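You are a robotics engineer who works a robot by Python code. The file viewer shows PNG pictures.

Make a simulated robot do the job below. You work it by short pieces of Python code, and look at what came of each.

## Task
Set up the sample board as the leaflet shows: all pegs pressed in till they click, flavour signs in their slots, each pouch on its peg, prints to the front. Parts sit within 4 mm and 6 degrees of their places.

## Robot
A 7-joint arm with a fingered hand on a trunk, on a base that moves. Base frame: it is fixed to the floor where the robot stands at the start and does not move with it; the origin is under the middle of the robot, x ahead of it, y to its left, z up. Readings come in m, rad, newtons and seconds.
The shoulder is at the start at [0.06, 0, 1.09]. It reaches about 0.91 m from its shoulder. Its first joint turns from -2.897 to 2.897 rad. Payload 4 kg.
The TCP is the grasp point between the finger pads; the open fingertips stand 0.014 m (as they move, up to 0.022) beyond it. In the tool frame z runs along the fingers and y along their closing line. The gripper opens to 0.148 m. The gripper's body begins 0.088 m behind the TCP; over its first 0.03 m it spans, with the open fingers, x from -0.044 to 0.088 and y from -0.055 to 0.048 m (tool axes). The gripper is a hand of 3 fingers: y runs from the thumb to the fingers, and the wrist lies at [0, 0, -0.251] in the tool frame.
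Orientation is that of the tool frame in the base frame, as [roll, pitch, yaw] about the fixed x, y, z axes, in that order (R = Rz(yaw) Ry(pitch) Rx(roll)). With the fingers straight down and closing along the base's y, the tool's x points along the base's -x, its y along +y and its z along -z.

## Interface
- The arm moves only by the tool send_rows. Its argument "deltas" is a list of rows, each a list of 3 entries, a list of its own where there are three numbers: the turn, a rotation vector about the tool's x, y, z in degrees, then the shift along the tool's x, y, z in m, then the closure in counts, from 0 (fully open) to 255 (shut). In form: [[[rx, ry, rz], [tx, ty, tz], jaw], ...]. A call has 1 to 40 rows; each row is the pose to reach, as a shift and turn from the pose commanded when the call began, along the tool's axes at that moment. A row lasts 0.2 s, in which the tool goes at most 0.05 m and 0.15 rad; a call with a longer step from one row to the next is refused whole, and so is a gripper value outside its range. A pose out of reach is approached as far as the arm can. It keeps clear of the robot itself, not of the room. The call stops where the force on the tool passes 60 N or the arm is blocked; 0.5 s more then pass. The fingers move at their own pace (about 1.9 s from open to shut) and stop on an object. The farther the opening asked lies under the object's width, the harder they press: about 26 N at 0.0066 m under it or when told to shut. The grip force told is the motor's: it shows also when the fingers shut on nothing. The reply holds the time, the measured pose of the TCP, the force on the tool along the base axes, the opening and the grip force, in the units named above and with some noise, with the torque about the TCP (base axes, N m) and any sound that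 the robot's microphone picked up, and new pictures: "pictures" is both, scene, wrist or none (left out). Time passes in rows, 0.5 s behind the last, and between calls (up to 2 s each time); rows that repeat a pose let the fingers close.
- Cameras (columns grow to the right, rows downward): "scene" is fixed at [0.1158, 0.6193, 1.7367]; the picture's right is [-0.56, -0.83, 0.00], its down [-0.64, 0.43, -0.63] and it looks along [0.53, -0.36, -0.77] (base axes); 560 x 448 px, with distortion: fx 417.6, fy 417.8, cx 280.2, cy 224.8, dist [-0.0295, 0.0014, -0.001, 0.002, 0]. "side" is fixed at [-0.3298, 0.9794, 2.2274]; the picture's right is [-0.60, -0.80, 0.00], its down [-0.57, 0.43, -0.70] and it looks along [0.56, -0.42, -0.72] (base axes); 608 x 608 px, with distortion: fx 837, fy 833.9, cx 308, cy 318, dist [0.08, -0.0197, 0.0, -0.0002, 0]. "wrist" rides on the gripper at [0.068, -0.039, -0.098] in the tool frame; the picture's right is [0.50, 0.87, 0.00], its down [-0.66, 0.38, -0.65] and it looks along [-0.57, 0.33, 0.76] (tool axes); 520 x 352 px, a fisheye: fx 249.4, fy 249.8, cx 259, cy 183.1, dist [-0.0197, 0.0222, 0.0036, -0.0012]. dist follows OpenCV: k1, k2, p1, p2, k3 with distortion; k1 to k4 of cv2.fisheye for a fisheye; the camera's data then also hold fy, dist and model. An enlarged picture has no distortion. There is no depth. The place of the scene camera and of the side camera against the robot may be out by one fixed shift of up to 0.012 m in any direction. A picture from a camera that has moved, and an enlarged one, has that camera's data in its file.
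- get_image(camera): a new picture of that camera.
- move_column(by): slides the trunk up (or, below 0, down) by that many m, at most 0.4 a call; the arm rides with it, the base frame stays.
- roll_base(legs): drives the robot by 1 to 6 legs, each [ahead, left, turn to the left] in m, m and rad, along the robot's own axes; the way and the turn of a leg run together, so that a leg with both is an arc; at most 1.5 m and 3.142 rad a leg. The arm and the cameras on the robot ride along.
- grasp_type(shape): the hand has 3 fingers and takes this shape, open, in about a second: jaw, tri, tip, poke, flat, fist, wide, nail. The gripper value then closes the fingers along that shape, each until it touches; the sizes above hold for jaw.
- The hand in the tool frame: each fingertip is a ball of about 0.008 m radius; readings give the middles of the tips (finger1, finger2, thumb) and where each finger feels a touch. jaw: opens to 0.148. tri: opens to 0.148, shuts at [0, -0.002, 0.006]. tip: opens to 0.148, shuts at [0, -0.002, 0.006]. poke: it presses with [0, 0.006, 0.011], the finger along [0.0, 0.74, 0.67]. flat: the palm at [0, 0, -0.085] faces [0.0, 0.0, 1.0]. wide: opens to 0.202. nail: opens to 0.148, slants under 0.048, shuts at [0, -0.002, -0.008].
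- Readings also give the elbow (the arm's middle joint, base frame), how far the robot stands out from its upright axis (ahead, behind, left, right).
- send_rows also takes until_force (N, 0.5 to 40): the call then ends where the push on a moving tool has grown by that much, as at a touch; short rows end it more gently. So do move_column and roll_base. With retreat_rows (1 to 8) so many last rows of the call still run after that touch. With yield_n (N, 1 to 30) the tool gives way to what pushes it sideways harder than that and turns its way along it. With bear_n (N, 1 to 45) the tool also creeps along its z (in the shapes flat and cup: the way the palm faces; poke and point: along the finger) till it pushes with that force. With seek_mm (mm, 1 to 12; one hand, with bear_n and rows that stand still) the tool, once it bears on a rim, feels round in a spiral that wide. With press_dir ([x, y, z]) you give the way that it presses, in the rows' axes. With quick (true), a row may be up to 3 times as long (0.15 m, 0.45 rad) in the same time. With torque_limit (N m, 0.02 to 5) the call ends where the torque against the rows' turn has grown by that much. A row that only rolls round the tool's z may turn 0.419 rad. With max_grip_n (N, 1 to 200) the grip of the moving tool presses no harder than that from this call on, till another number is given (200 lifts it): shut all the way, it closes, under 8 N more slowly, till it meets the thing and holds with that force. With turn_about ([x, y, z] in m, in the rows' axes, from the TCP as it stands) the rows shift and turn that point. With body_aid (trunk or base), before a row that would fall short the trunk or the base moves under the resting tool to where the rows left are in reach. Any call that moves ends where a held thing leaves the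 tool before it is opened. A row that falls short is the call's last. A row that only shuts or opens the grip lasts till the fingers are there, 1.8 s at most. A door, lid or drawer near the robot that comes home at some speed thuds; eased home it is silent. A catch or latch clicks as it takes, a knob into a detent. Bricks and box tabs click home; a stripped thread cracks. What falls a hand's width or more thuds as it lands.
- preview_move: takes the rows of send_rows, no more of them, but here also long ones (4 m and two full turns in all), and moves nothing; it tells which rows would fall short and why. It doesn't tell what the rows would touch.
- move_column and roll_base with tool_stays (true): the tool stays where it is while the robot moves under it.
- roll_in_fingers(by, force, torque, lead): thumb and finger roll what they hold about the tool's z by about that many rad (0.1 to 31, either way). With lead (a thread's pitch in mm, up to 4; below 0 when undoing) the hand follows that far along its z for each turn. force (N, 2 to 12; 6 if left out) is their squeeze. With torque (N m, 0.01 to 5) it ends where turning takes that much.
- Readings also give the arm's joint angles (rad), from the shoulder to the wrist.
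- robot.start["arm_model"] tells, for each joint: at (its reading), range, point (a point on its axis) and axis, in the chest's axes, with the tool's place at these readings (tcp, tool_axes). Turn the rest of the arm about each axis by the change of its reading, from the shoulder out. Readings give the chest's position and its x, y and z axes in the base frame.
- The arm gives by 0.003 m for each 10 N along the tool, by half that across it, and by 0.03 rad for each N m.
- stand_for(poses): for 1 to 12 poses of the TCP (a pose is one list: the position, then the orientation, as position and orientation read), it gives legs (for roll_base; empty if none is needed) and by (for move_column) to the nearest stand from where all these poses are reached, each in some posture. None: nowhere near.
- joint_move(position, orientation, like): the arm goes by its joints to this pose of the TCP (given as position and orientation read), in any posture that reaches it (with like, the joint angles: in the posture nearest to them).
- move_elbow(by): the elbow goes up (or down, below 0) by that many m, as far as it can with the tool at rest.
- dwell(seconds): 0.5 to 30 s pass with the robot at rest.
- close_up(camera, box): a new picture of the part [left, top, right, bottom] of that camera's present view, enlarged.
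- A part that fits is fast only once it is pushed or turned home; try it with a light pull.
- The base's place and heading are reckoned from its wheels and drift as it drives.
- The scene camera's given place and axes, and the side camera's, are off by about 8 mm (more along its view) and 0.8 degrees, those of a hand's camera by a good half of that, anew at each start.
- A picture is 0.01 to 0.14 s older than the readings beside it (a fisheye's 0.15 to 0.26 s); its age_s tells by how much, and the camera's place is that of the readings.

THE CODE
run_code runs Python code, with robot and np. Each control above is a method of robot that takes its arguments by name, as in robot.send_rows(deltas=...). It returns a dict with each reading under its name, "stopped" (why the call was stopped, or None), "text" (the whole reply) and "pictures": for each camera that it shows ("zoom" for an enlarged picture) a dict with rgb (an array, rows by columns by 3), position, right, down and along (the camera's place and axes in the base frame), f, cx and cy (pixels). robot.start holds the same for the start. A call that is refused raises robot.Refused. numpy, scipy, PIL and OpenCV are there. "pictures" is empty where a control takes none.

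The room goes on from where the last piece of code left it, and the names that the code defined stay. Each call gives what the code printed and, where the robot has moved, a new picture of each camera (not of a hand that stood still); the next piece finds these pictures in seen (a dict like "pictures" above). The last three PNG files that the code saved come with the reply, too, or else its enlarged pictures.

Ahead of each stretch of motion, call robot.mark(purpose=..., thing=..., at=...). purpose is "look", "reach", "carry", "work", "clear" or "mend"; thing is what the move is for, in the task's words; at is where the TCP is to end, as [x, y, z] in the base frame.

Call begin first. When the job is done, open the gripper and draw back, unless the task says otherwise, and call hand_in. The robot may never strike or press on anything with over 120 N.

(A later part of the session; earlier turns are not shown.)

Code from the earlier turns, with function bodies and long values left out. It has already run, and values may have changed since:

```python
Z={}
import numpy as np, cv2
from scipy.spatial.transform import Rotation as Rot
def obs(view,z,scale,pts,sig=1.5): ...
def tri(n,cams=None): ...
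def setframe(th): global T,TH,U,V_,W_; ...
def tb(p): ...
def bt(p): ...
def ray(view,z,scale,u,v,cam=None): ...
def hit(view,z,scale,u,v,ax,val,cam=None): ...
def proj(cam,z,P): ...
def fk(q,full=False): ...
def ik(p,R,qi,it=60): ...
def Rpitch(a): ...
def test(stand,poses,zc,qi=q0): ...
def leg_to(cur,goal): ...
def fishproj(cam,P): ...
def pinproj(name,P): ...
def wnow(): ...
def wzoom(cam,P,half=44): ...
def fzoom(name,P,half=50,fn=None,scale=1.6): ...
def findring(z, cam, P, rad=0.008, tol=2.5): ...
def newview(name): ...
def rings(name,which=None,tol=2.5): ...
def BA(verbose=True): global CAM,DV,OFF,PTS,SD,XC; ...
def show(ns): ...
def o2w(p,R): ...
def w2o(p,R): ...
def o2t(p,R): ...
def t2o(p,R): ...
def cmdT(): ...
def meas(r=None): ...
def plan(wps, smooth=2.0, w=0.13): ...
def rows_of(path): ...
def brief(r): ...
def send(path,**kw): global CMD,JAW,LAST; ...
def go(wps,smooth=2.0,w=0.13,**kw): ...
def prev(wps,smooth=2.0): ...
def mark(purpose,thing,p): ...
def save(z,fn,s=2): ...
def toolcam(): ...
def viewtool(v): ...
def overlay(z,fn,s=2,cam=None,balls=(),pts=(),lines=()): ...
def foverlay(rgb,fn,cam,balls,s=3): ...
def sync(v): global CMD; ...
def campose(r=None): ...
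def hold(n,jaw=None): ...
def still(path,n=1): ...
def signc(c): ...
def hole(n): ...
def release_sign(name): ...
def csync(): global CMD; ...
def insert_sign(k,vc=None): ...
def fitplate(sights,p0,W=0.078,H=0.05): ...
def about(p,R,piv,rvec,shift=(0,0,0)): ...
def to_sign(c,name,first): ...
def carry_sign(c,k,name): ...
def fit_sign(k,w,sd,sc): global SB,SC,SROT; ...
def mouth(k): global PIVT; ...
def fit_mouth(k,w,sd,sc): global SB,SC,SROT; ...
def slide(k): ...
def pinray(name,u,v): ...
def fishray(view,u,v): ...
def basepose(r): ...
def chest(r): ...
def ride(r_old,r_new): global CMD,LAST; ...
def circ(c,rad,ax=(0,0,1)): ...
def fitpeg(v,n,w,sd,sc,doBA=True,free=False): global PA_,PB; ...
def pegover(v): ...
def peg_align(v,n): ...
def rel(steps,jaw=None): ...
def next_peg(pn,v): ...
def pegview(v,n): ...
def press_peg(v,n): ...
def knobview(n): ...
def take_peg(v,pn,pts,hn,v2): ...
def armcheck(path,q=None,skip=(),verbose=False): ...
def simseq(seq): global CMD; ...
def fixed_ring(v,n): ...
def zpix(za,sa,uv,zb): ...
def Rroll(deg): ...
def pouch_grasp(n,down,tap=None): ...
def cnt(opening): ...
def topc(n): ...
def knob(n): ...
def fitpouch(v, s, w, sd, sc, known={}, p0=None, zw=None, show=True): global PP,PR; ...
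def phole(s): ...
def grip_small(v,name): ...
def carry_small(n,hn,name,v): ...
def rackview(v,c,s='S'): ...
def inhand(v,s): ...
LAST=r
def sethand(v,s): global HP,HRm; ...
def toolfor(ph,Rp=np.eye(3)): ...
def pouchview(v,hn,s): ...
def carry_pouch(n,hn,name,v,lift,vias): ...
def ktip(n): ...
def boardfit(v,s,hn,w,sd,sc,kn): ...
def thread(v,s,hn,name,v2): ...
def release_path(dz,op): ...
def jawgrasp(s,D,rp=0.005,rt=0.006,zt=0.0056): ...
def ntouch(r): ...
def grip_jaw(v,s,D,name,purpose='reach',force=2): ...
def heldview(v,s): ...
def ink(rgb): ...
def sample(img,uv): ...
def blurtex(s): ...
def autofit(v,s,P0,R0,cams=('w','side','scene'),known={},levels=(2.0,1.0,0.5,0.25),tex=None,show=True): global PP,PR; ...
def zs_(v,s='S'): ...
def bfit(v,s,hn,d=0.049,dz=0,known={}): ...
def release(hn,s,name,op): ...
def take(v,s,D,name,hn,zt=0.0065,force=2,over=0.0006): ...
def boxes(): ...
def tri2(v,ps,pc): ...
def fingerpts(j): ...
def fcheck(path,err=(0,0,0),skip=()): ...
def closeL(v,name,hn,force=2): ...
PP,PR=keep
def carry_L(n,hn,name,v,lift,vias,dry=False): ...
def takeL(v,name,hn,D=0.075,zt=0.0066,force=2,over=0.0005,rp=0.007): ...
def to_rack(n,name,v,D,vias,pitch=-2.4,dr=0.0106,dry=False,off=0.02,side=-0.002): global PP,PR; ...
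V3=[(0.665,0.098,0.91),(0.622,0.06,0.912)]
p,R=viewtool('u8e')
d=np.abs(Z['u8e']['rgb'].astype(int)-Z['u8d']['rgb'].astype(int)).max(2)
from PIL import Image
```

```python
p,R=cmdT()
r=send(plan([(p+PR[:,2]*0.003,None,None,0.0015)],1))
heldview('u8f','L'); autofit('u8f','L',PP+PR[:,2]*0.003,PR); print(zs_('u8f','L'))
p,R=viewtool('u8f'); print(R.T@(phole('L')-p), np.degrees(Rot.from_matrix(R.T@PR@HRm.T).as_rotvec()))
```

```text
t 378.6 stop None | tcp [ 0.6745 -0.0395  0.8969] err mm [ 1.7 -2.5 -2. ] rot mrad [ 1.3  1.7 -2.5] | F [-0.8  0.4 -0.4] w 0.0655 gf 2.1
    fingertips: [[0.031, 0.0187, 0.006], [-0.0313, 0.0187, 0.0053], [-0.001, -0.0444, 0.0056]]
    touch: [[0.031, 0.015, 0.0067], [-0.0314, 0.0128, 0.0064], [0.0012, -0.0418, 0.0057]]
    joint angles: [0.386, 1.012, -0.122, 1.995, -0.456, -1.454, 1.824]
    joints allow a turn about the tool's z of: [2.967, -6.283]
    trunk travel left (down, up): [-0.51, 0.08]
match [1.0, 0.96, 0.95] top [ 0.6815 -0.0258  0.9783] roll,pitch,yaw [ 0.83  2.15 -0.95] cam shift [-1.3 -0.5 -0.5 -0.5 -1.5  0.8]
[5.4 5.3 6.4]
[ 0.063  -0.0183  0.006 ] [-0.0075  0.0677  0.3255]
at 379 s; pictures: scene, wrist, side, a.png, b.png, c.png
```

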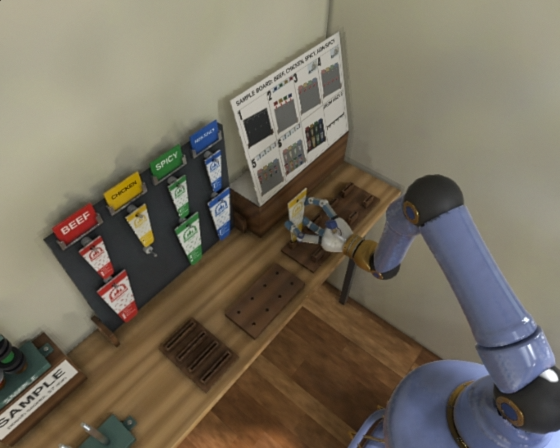

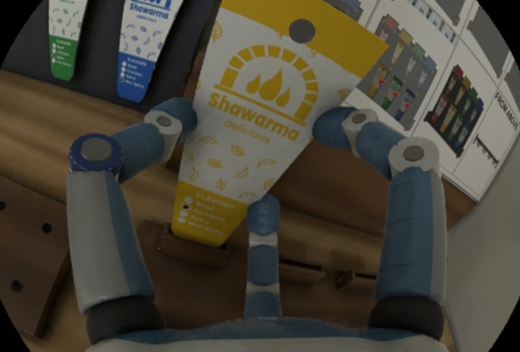

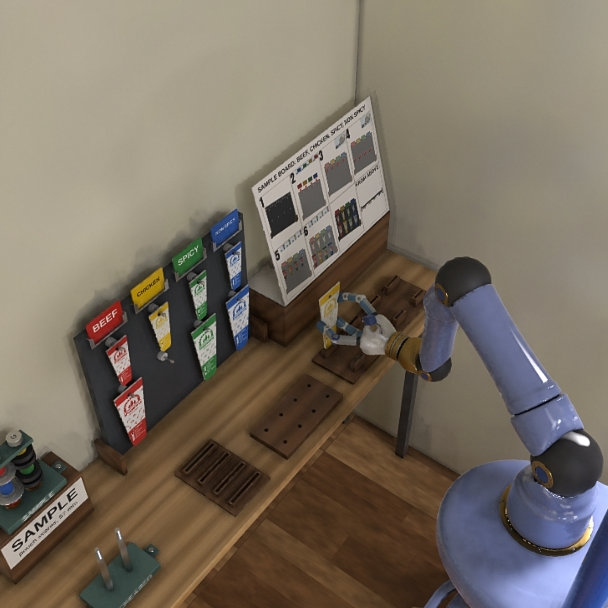

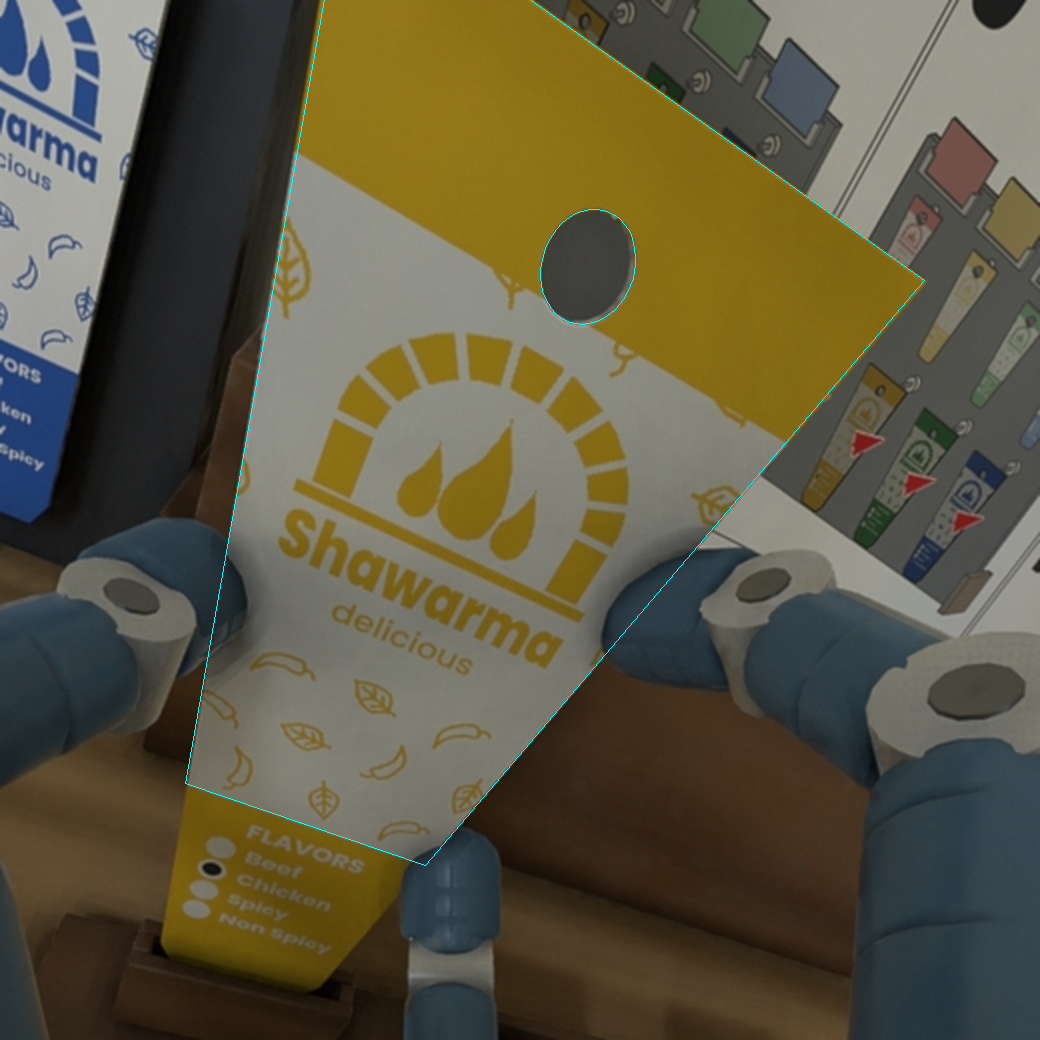

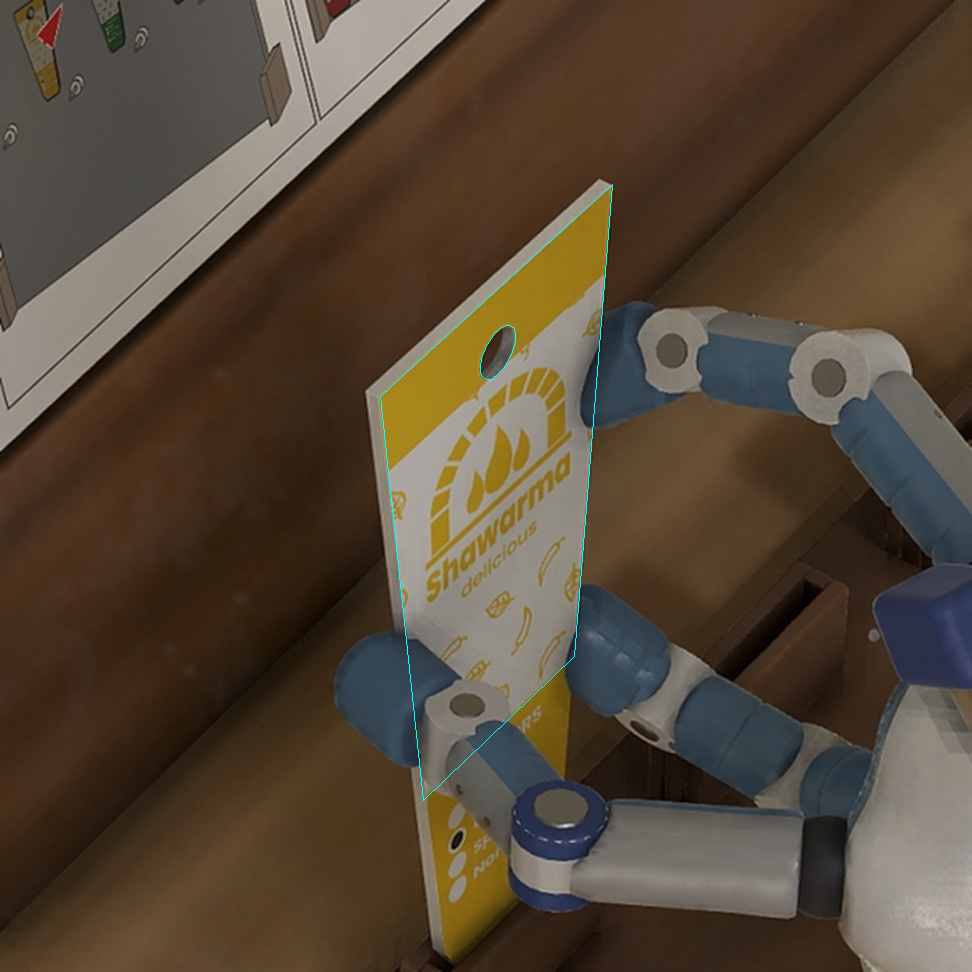

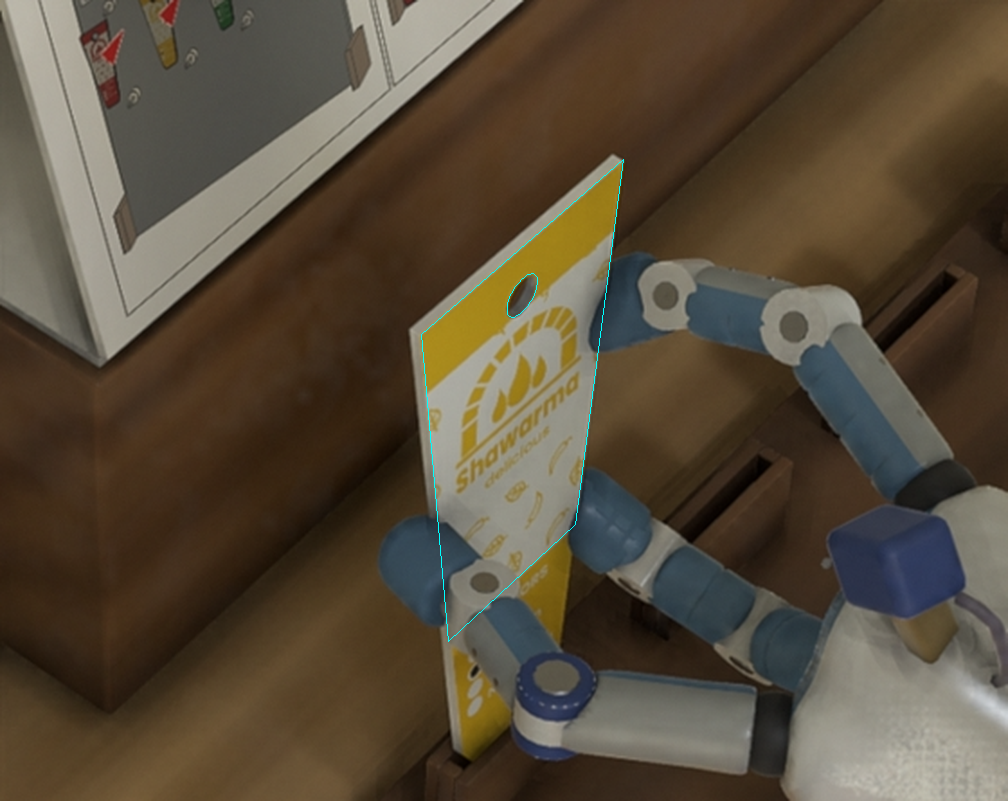

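```python
sethand('u8f','L')
V=[(0.688,0.03,0.932),(0.732,0.27,0.926)]
carry_L('Ly','hb1','large yellow pouch','v8',0.008,V,dry=True)
r=carry_L('Ly','hb1','large yellow pouch','v8',0.008,V)
bfit('v8','L','hb1',d=0.050)
```

```text
ik err 0.0002 q end [-0.15  1.17  0.22  1.57  0.23 -1.22  1.36] closest [('holders', np.float64(0.03)), ('leaflet', np.float64(0.068)), ('wall', np.float64(0.323))]
fingers [('hSg', (0.0262, 0)), ('hSr', (0.0342, 0)), ('table', (0.037, 18)), ('leaflet', (0.0599, 6)), ('hSb', (0.1077, 0))]
[ 0.673 -0.037  0.9  ] [ 0.673 -0.037  0.904] [ 0.674 -0.036  0.914] [ 0.676 -0.025  0.923] [ 0.681 -0.003  0.929] [0.688 0.029 0.931] [0.694 0.062 0.931] [0.7   0.094 0.93 ] [0.706 0.127 0.93 ] [0.712 0.159 0.929] [0.718 0.192 0.928] [0.724 0.225 0.927] [0.732 0.255 0.924] [0.747 0.28  0.917] [0.766 0.295 0.908] [0.782 0.302 0.901] [0.792 0.302 0.899] [0.797 0.302 0.899] [0.798 0.302 0.899] [0.798 0.302 0.899] 20 every row is in reach
fingertips at the last pose, as now bent (base frame): [[0.694, 0.493, 0.928], [0.692, 0.497, 0.866], [0.675, 0.555, 0.903]]
ik err 0.0002 q end [-0.15  1.17  0.22  1.57  0.23 -1.22  1.36] closest [('holders', np.float64(0.03)), ('leaflet', np.float64(0.068)), ('wall', np.float64(0.323))]
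fingers [('hSg', (0.0262, 0)), ('hSr', (0.0342, 0)), ('table', (0.037, 18)), ('leaflet', (0.0599, 6)), ('hSb', (0.1077, 0))]
t 382.9 stop None | tcp [0.8009 0.3021 0.8995] err mm [2.7 0.1 0.9] rot mrad [-0.1  0.4  1.9] | F [-0.7 -0.1  0.4] w 0.0653 gf 2.0
    fingertips: [[0.031, 0.0187, 0.006], [-0.0313, 0.0177, 0.0054], [-0.001, -0.0444, 0.0056]]
    touch: [[0.032, 0.0148, 0.0062], [-0.031, 0.0129, 0.0059], [0.0016, -0.0427, 0.0066]]
    joint angles: [-0.152, 1.166, 0.225, 1.573, 0.234, -1.216, 1.358]
    joints allow a turn about the tool's z of: [2.793, -5.585]
    trunk travel left (down, up): [-0.51, 0.08]
match [0.99, 0.98, 0.98] top [0.8035 0.315  0.9793] roll,pitch,yaw [ 0.16 -0.44  0.19] cam shift [-0.1 -0.3  0.2 -0.4 -1.9  0.8]
seat [5.6 6.  6.5] hole from peg foot mm [-50.76  -0.02  -1.52]
at 383 s; pictures: scene, wrist, side, a.png, b.png, c.png
```

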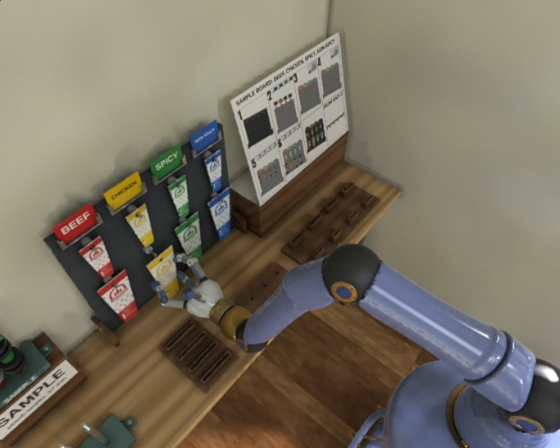

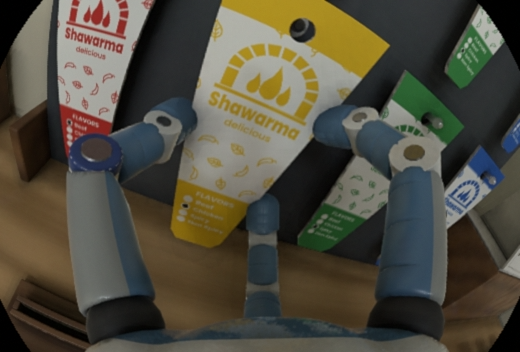

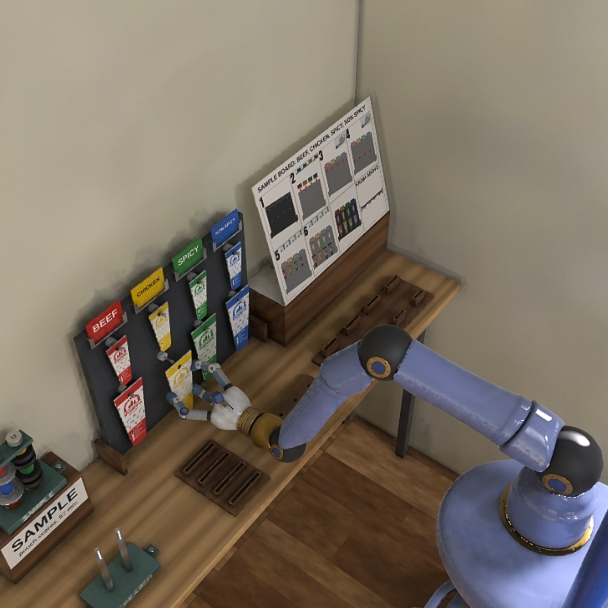

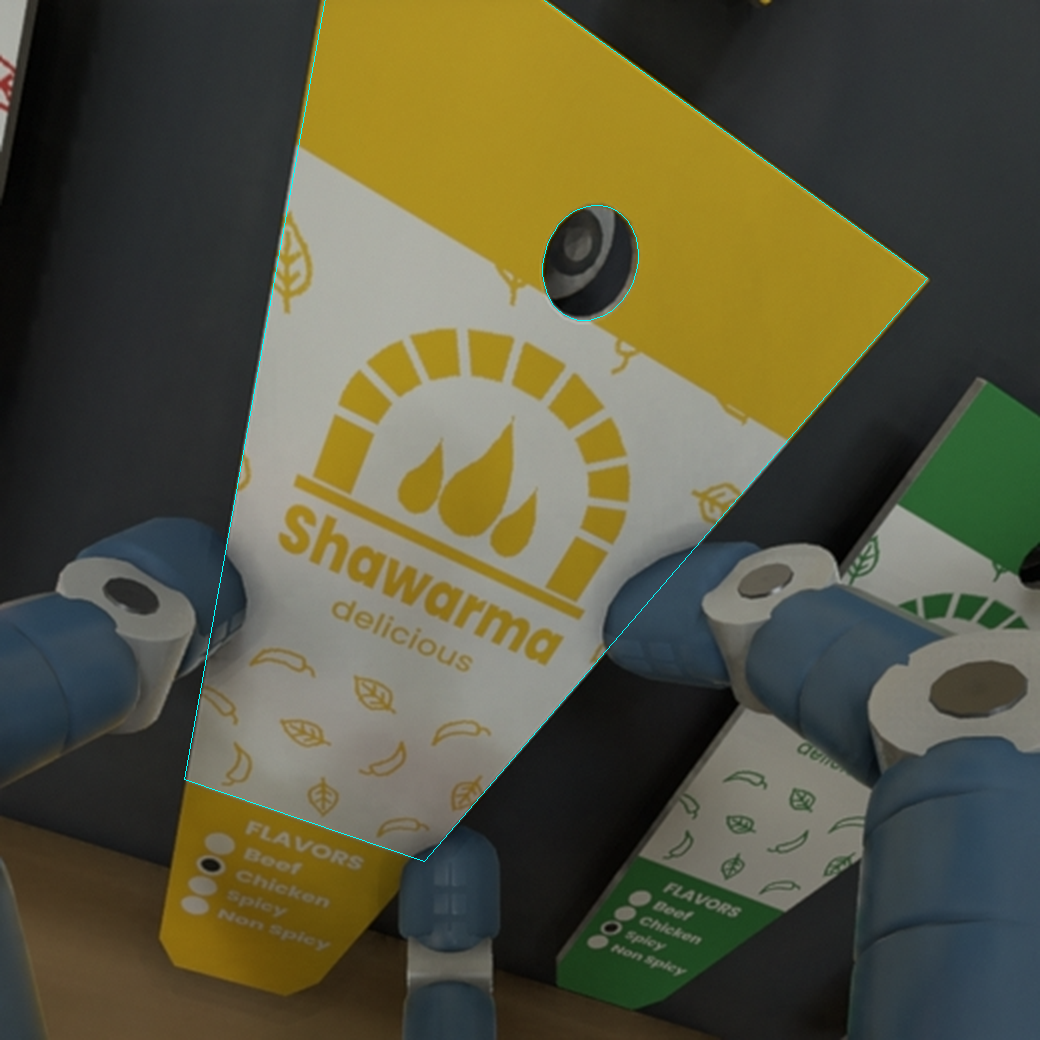

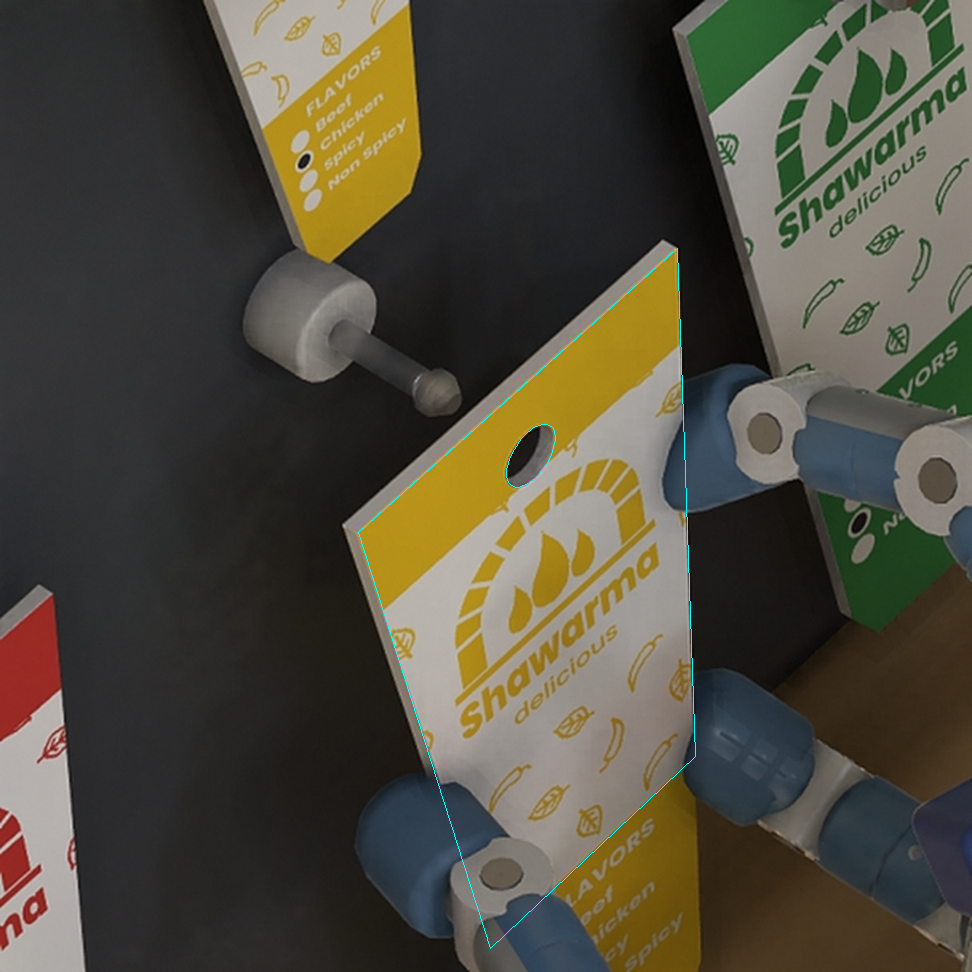

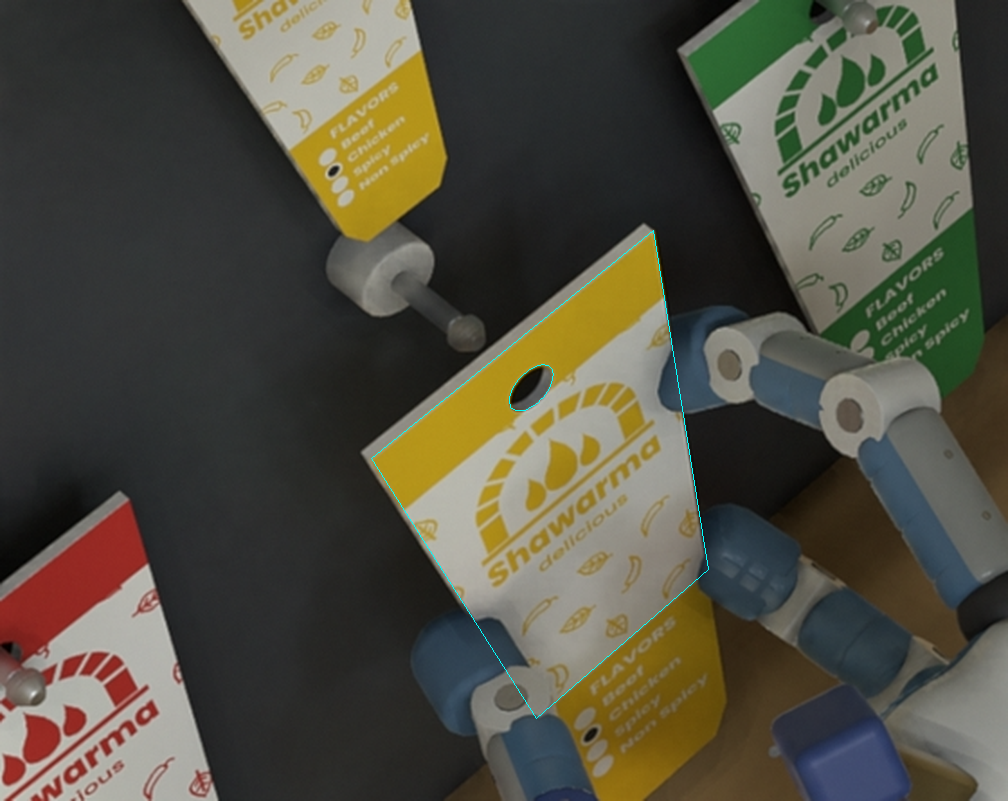

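```python
q=bfit('v8','L','hb1',d=0.051,dz=-0.0015,known=dict(thb1=(578,244)))
off=(phole('L')-hole('hb1'))*1000
if q>0.9 and abs(off[1])<1 and abs(off[2]+1.5)<1:
    r=thread('v8','L','hb1','large yellow pouch','v8b')
    bfit('v8b','L','hb1',d=0.021,dz=-0.002)
```

```text
match [0.99, 0.98, 0.98] top [0.8033 0.3151 0.9796] roll,pitch,yaw [ 0.17 -0.45  0.19] cam shift [-0.3 -0.3  0.4 -0.2 -2.2  0.8]
seat [5.7 6.  6.5] hole from peg foot mm [-50.92   0.08  -1.29]
sync [1.2 0.  0.3] [-1.4 -2.3 -1.5]
t 385.5 stop None | tcp [0.8301 0.3019 0.8977] err mm [1.2 0.2 0.1] rot mrad [5.4 6.7 4.3] | F [-0.4 -0.4  0.4] w 0.0649 gf 2.0
    fingertips: [[0.031, 0.0187, 0.006], [-0.0313, 0.0177, 0.0054], [-0.001, -0.0444, 0.0056]]
    touch: [[0.0309, 0.0146, 0.0065], [-0.031, 0.0129, 0.0063], [0.0006, -0.0421, 0.0058]]
    joint angles: [-0.147, 1.206, 0.223, 1.442, 0.232, -1.115, 1.339]
    joints allow a turn about the tool's z of: [2.793, -5.411]
    trunk travel left (down, up): [-0.51, 0.08]
match [0.99, 0.97, 0.98] top [0.8339 0.3143 0.9792] roll,pitch,yaw [0.57 0.09 0.37] cam shift [-0.7  0.4  0.7 -0.8 -2.   0.5]
seat [5.7 6.2 6.6] hole from peg foot mm [-20.54  -0.65  -1.69]
at 386 s; pictures: scene, wrist, side, a.png, b.png, c.png
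```

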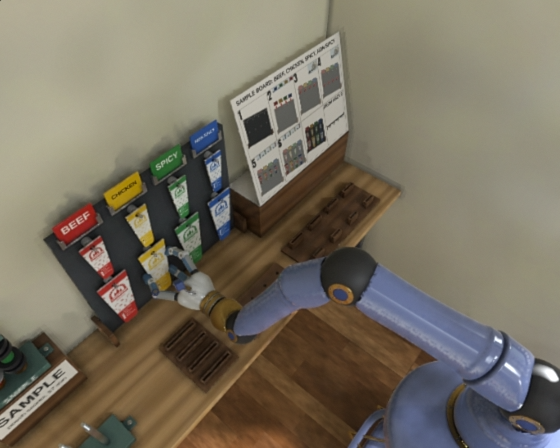

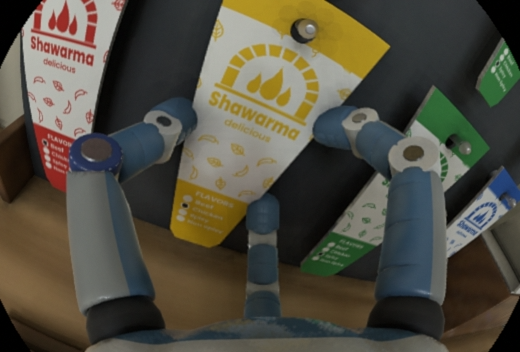

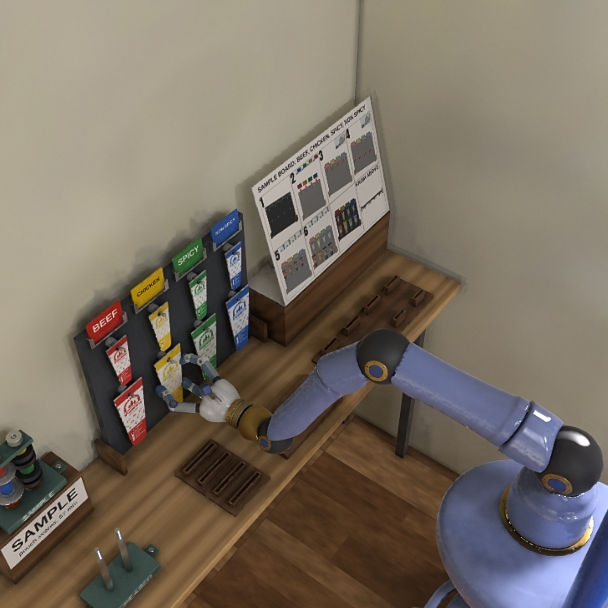

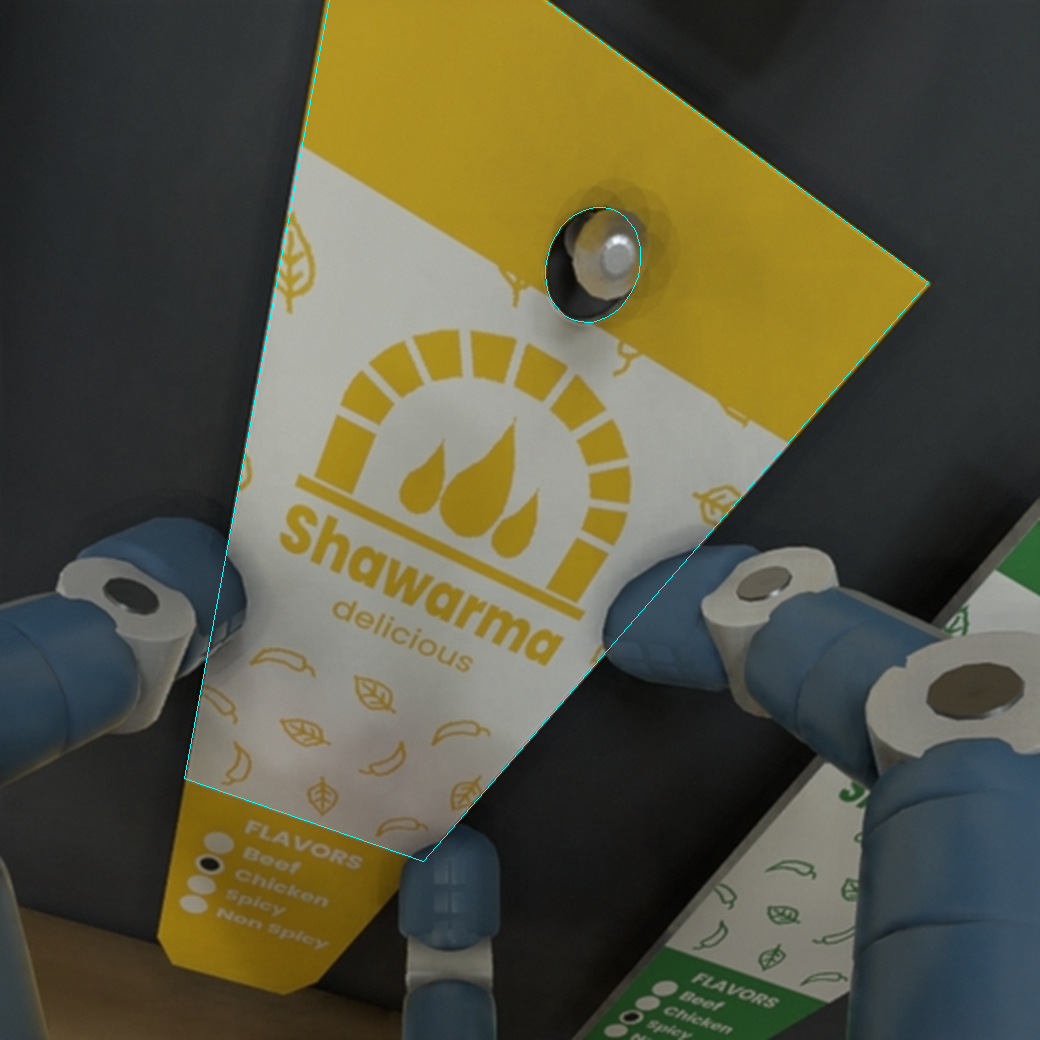

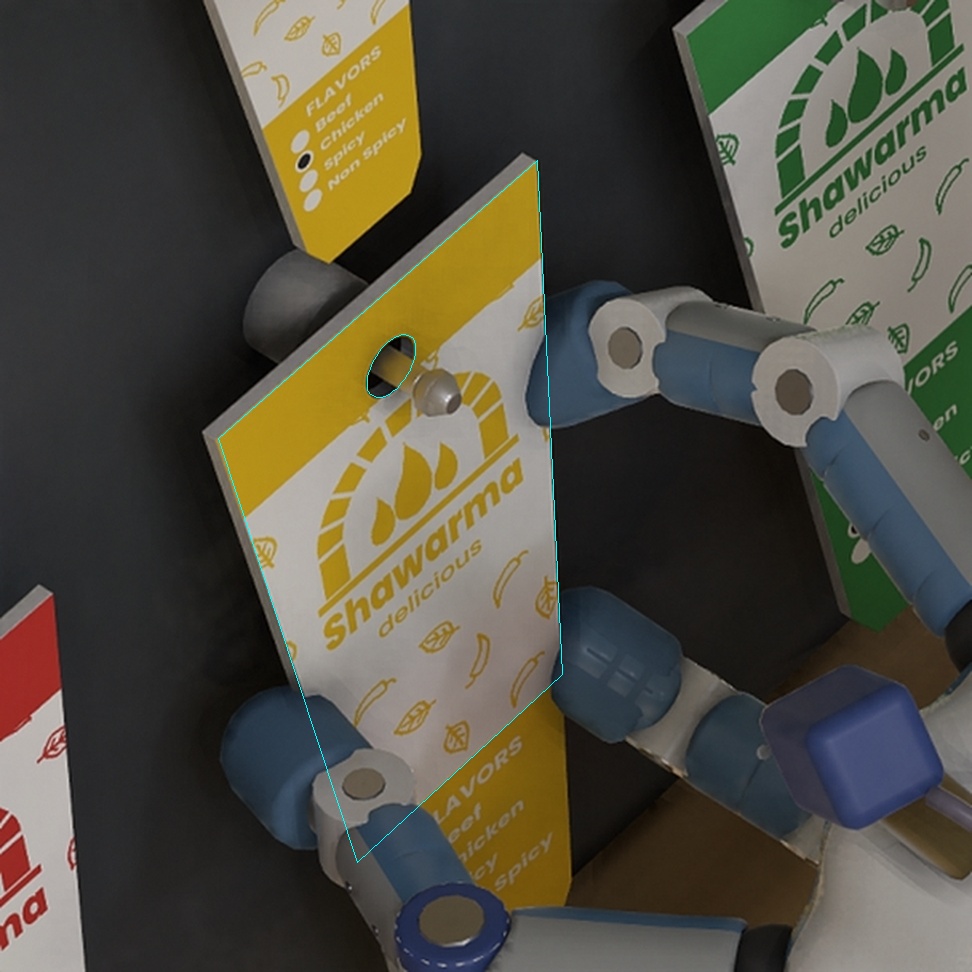

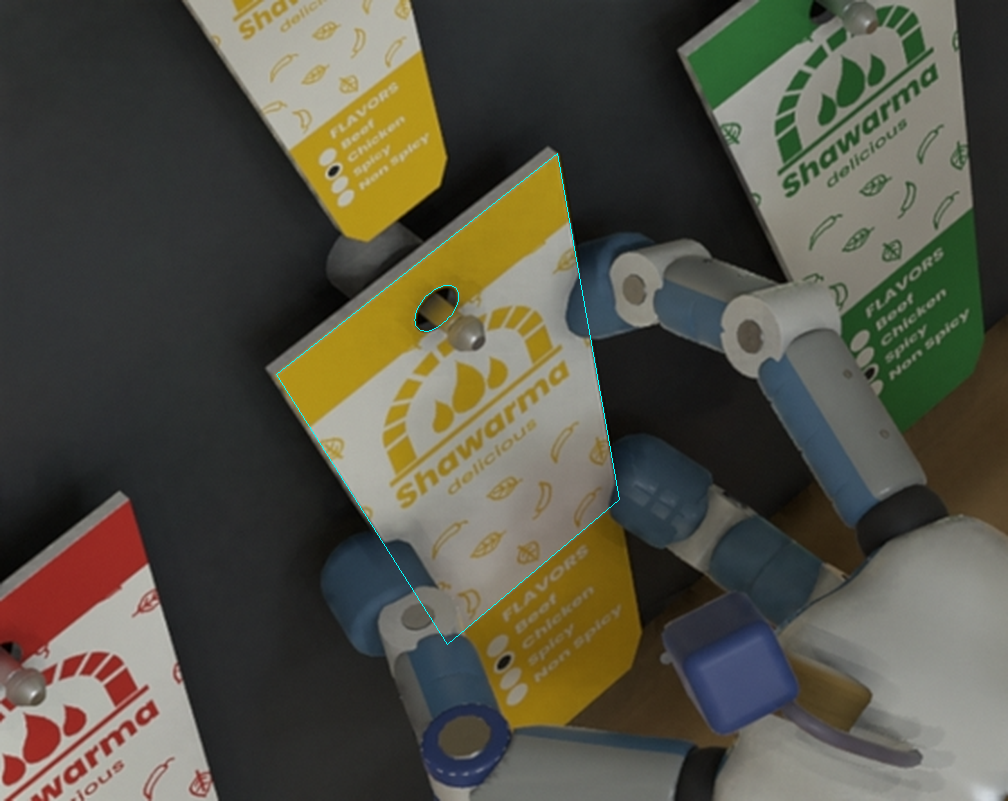

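```python
p,R=cmdT(); w0=LAST['grip_width']; y=R[:,1]
d=np.clip(hole('hb1')+[-0.021,0,-0.0027]-phole('L'),-0.0015,0.0015); print(d*1000)
out=[(*t2o(p+d,R),255)]+[(*t2o(p+d+y*0.07*(min(o,w0+0.02)-w0),R),cnt(o)) for o in [w0+0.004,w0+0.009,w0+0.014,w0+0.021,0.098]]
mark('clear','large yellow pouch',p+[-0.16,0,0.03]); r=send(out)
pouchview('v8c','hb1','L'); bfit('v8c','L','hb1',d=0.021,dz=-0.003)
```

```text
[-0.4627  0.653  -1.011 ]
t 388.0 stop None | tcp [0.8298 0.3011 0.8967] err mm [1.4 0.1 0.2] rot mrad [ 4.4  7.  -0.7] | F [ 0.  -0.2  1.7] w 0.0956 gf 0.1
    fingertips: [[0.0489, 0.028, 0.0057], [-0.0491, 0.0283, 0.0063], [0.0001, -0.0571, 0.0061]]
    joint angles: [-0.145, 1.21, 0.223, 1.442, 0.23, -1.117, 1.34]
    joints allow a turn about the tool's z of: [2.793, -5.411]
    trunk travel left (down, up): [-0.51, 0.08]
match [0.99, 0.98, 0.98] top [0.8333 0.3144 0.9779] roll,pitch,yaw [ 0.39 -0.55  0.37] cam shift [-1.3 -0.1 -0.1 -0.3 -1.3  0.2]
seat [5.4 6.8 6.6] hole from peg foot mm [-20.92  -0.56  -2.91]
at 388 s; pictures: scene, wrist, side, a.png, b.png, c.png
```

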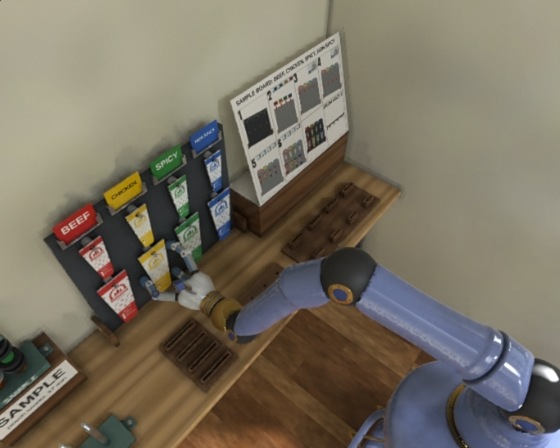

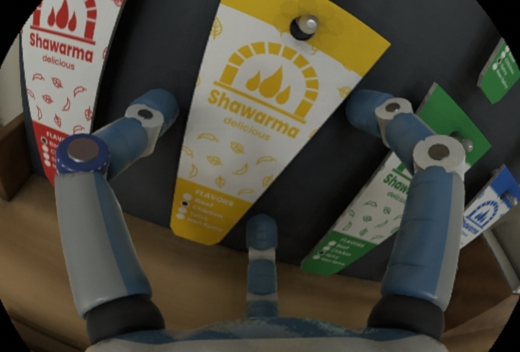

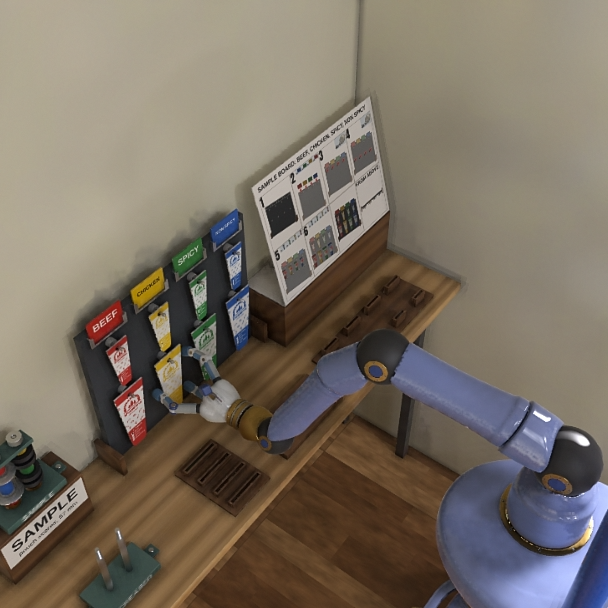

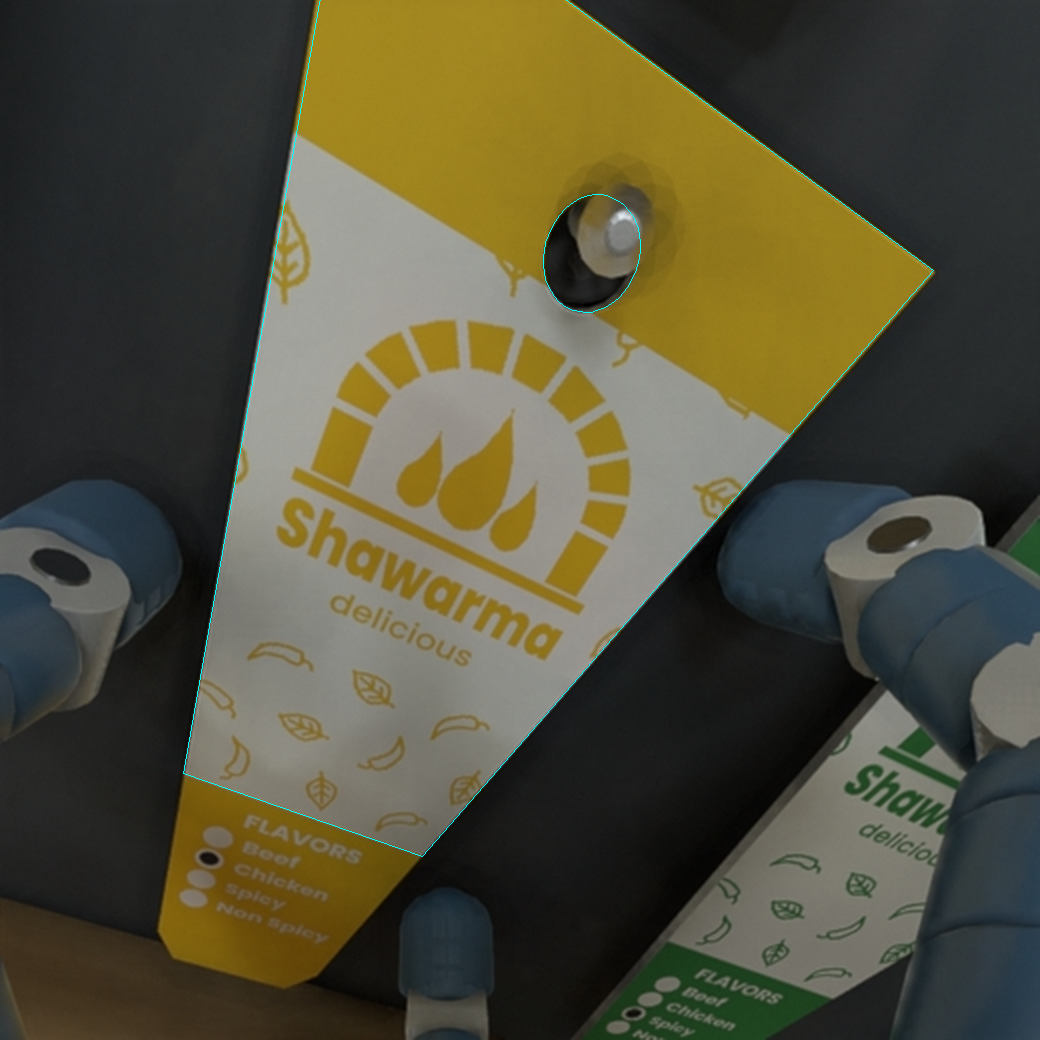

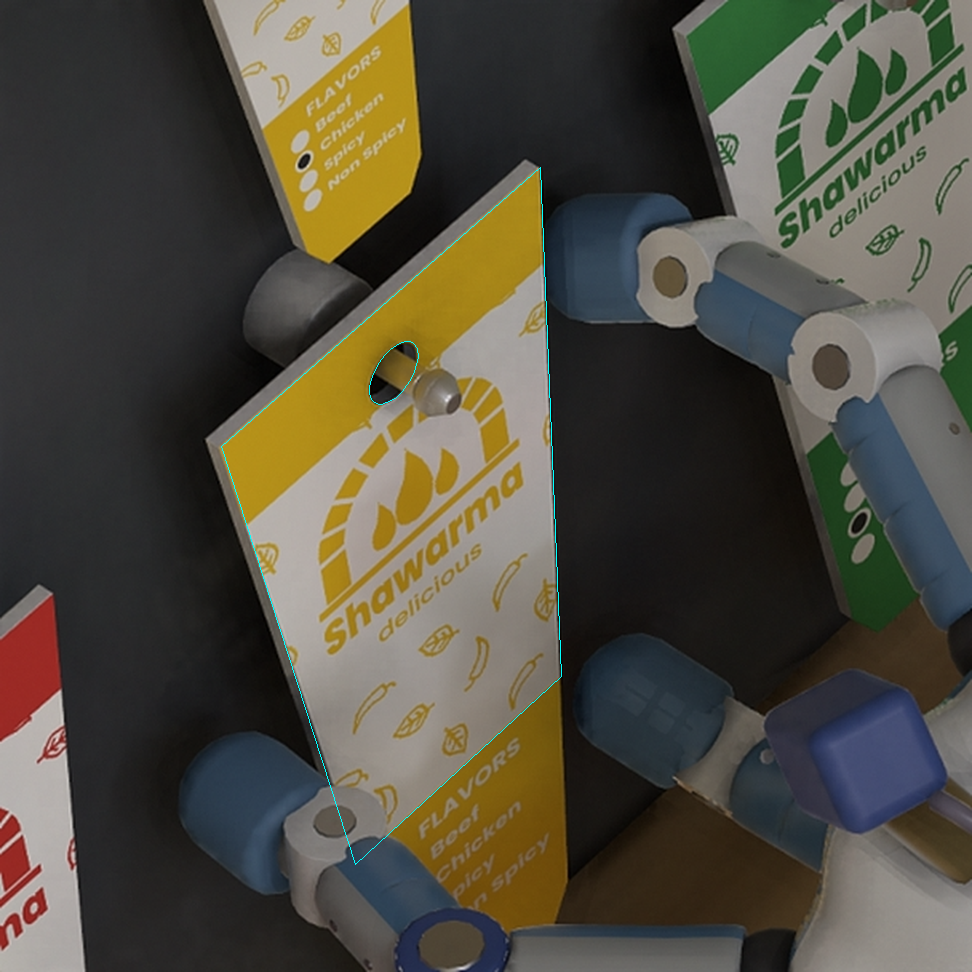

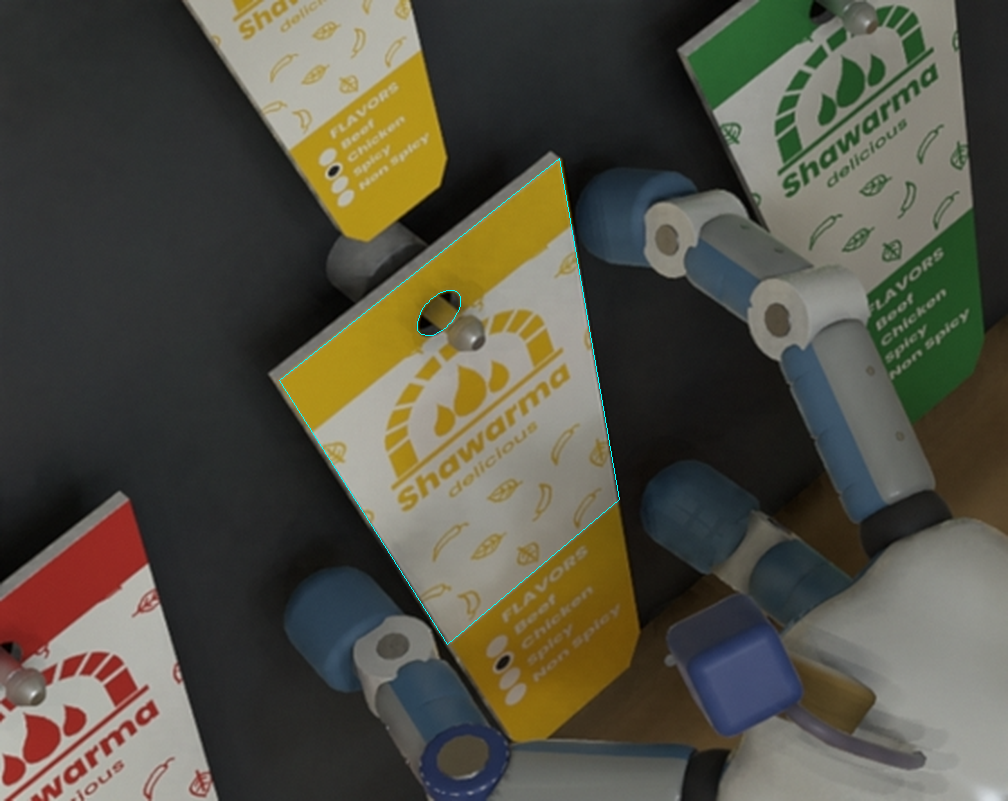

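```python
p,R=cmdT(); E=np.array([0.62,0.28,0.96])
wps=[(p+[-0.002,-0.001,0],None,None,0.004),(p+[-0.014,-0.001,0],None,None,0.008),(p+[-0.05,0,0],None,None,0.022),(E,None,0,0.035)]
path=plan(wps,2); t=robot.preview_move(deltas=rows_of(path))['text']; armcheck(path,skip=('table',)); fcheck(path); print(len(path),t)
if 'every row is in reach' in t:
    mark('clear','sample board',E); r=send(path)
```

```text
ik err 0.0001 q end [-0.14  0.83  0.3   2.32  0.33 -1.62  1.43] closest [('leaflet', np.float64(0.224)), ('holders', np.float64(0.253)), ('wall', np.float64(0.556))]
fingers [('table', (0.0289, 4)), ('leaflet', (0.2248, 5)), ('hSg', (0.2406, 9)), ('hSr', (0.3243, 9)), ('hSb', (0.4093, 9))]
11 every row is in reach
fingertips at the last pose, as now bent (base frame): [[0.531, 0.411, 1.007], [0.528, 0.419, 0.909], [0.505, 0.496, 0.965]]
t 390.7 stop None | tcp [0.6216 0.2792 0.9614] err mm [ 1.6 -0.8  1.4] rot mrad [3.4 7.3 3.3] | F [ 0.5 -0.  -0.6] w 0.1476 gf 0.1
    fingertips: [[0.072, 0.041, 0.0061], [-0.0706, 0.0406, 0.0063], [-0.0009, -0.0814, 0.0067]]
    joint angles: [-0.147, 0.817, 0.293, 2.32, 0.328, -1.604, 1.445]
    joints allow a turn about the tool's z of: [3.142, -6.283]
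    trunk travel left (down, up): [-0.51, 0.08]
at 391 s; pictures: scene, wrist, side
```

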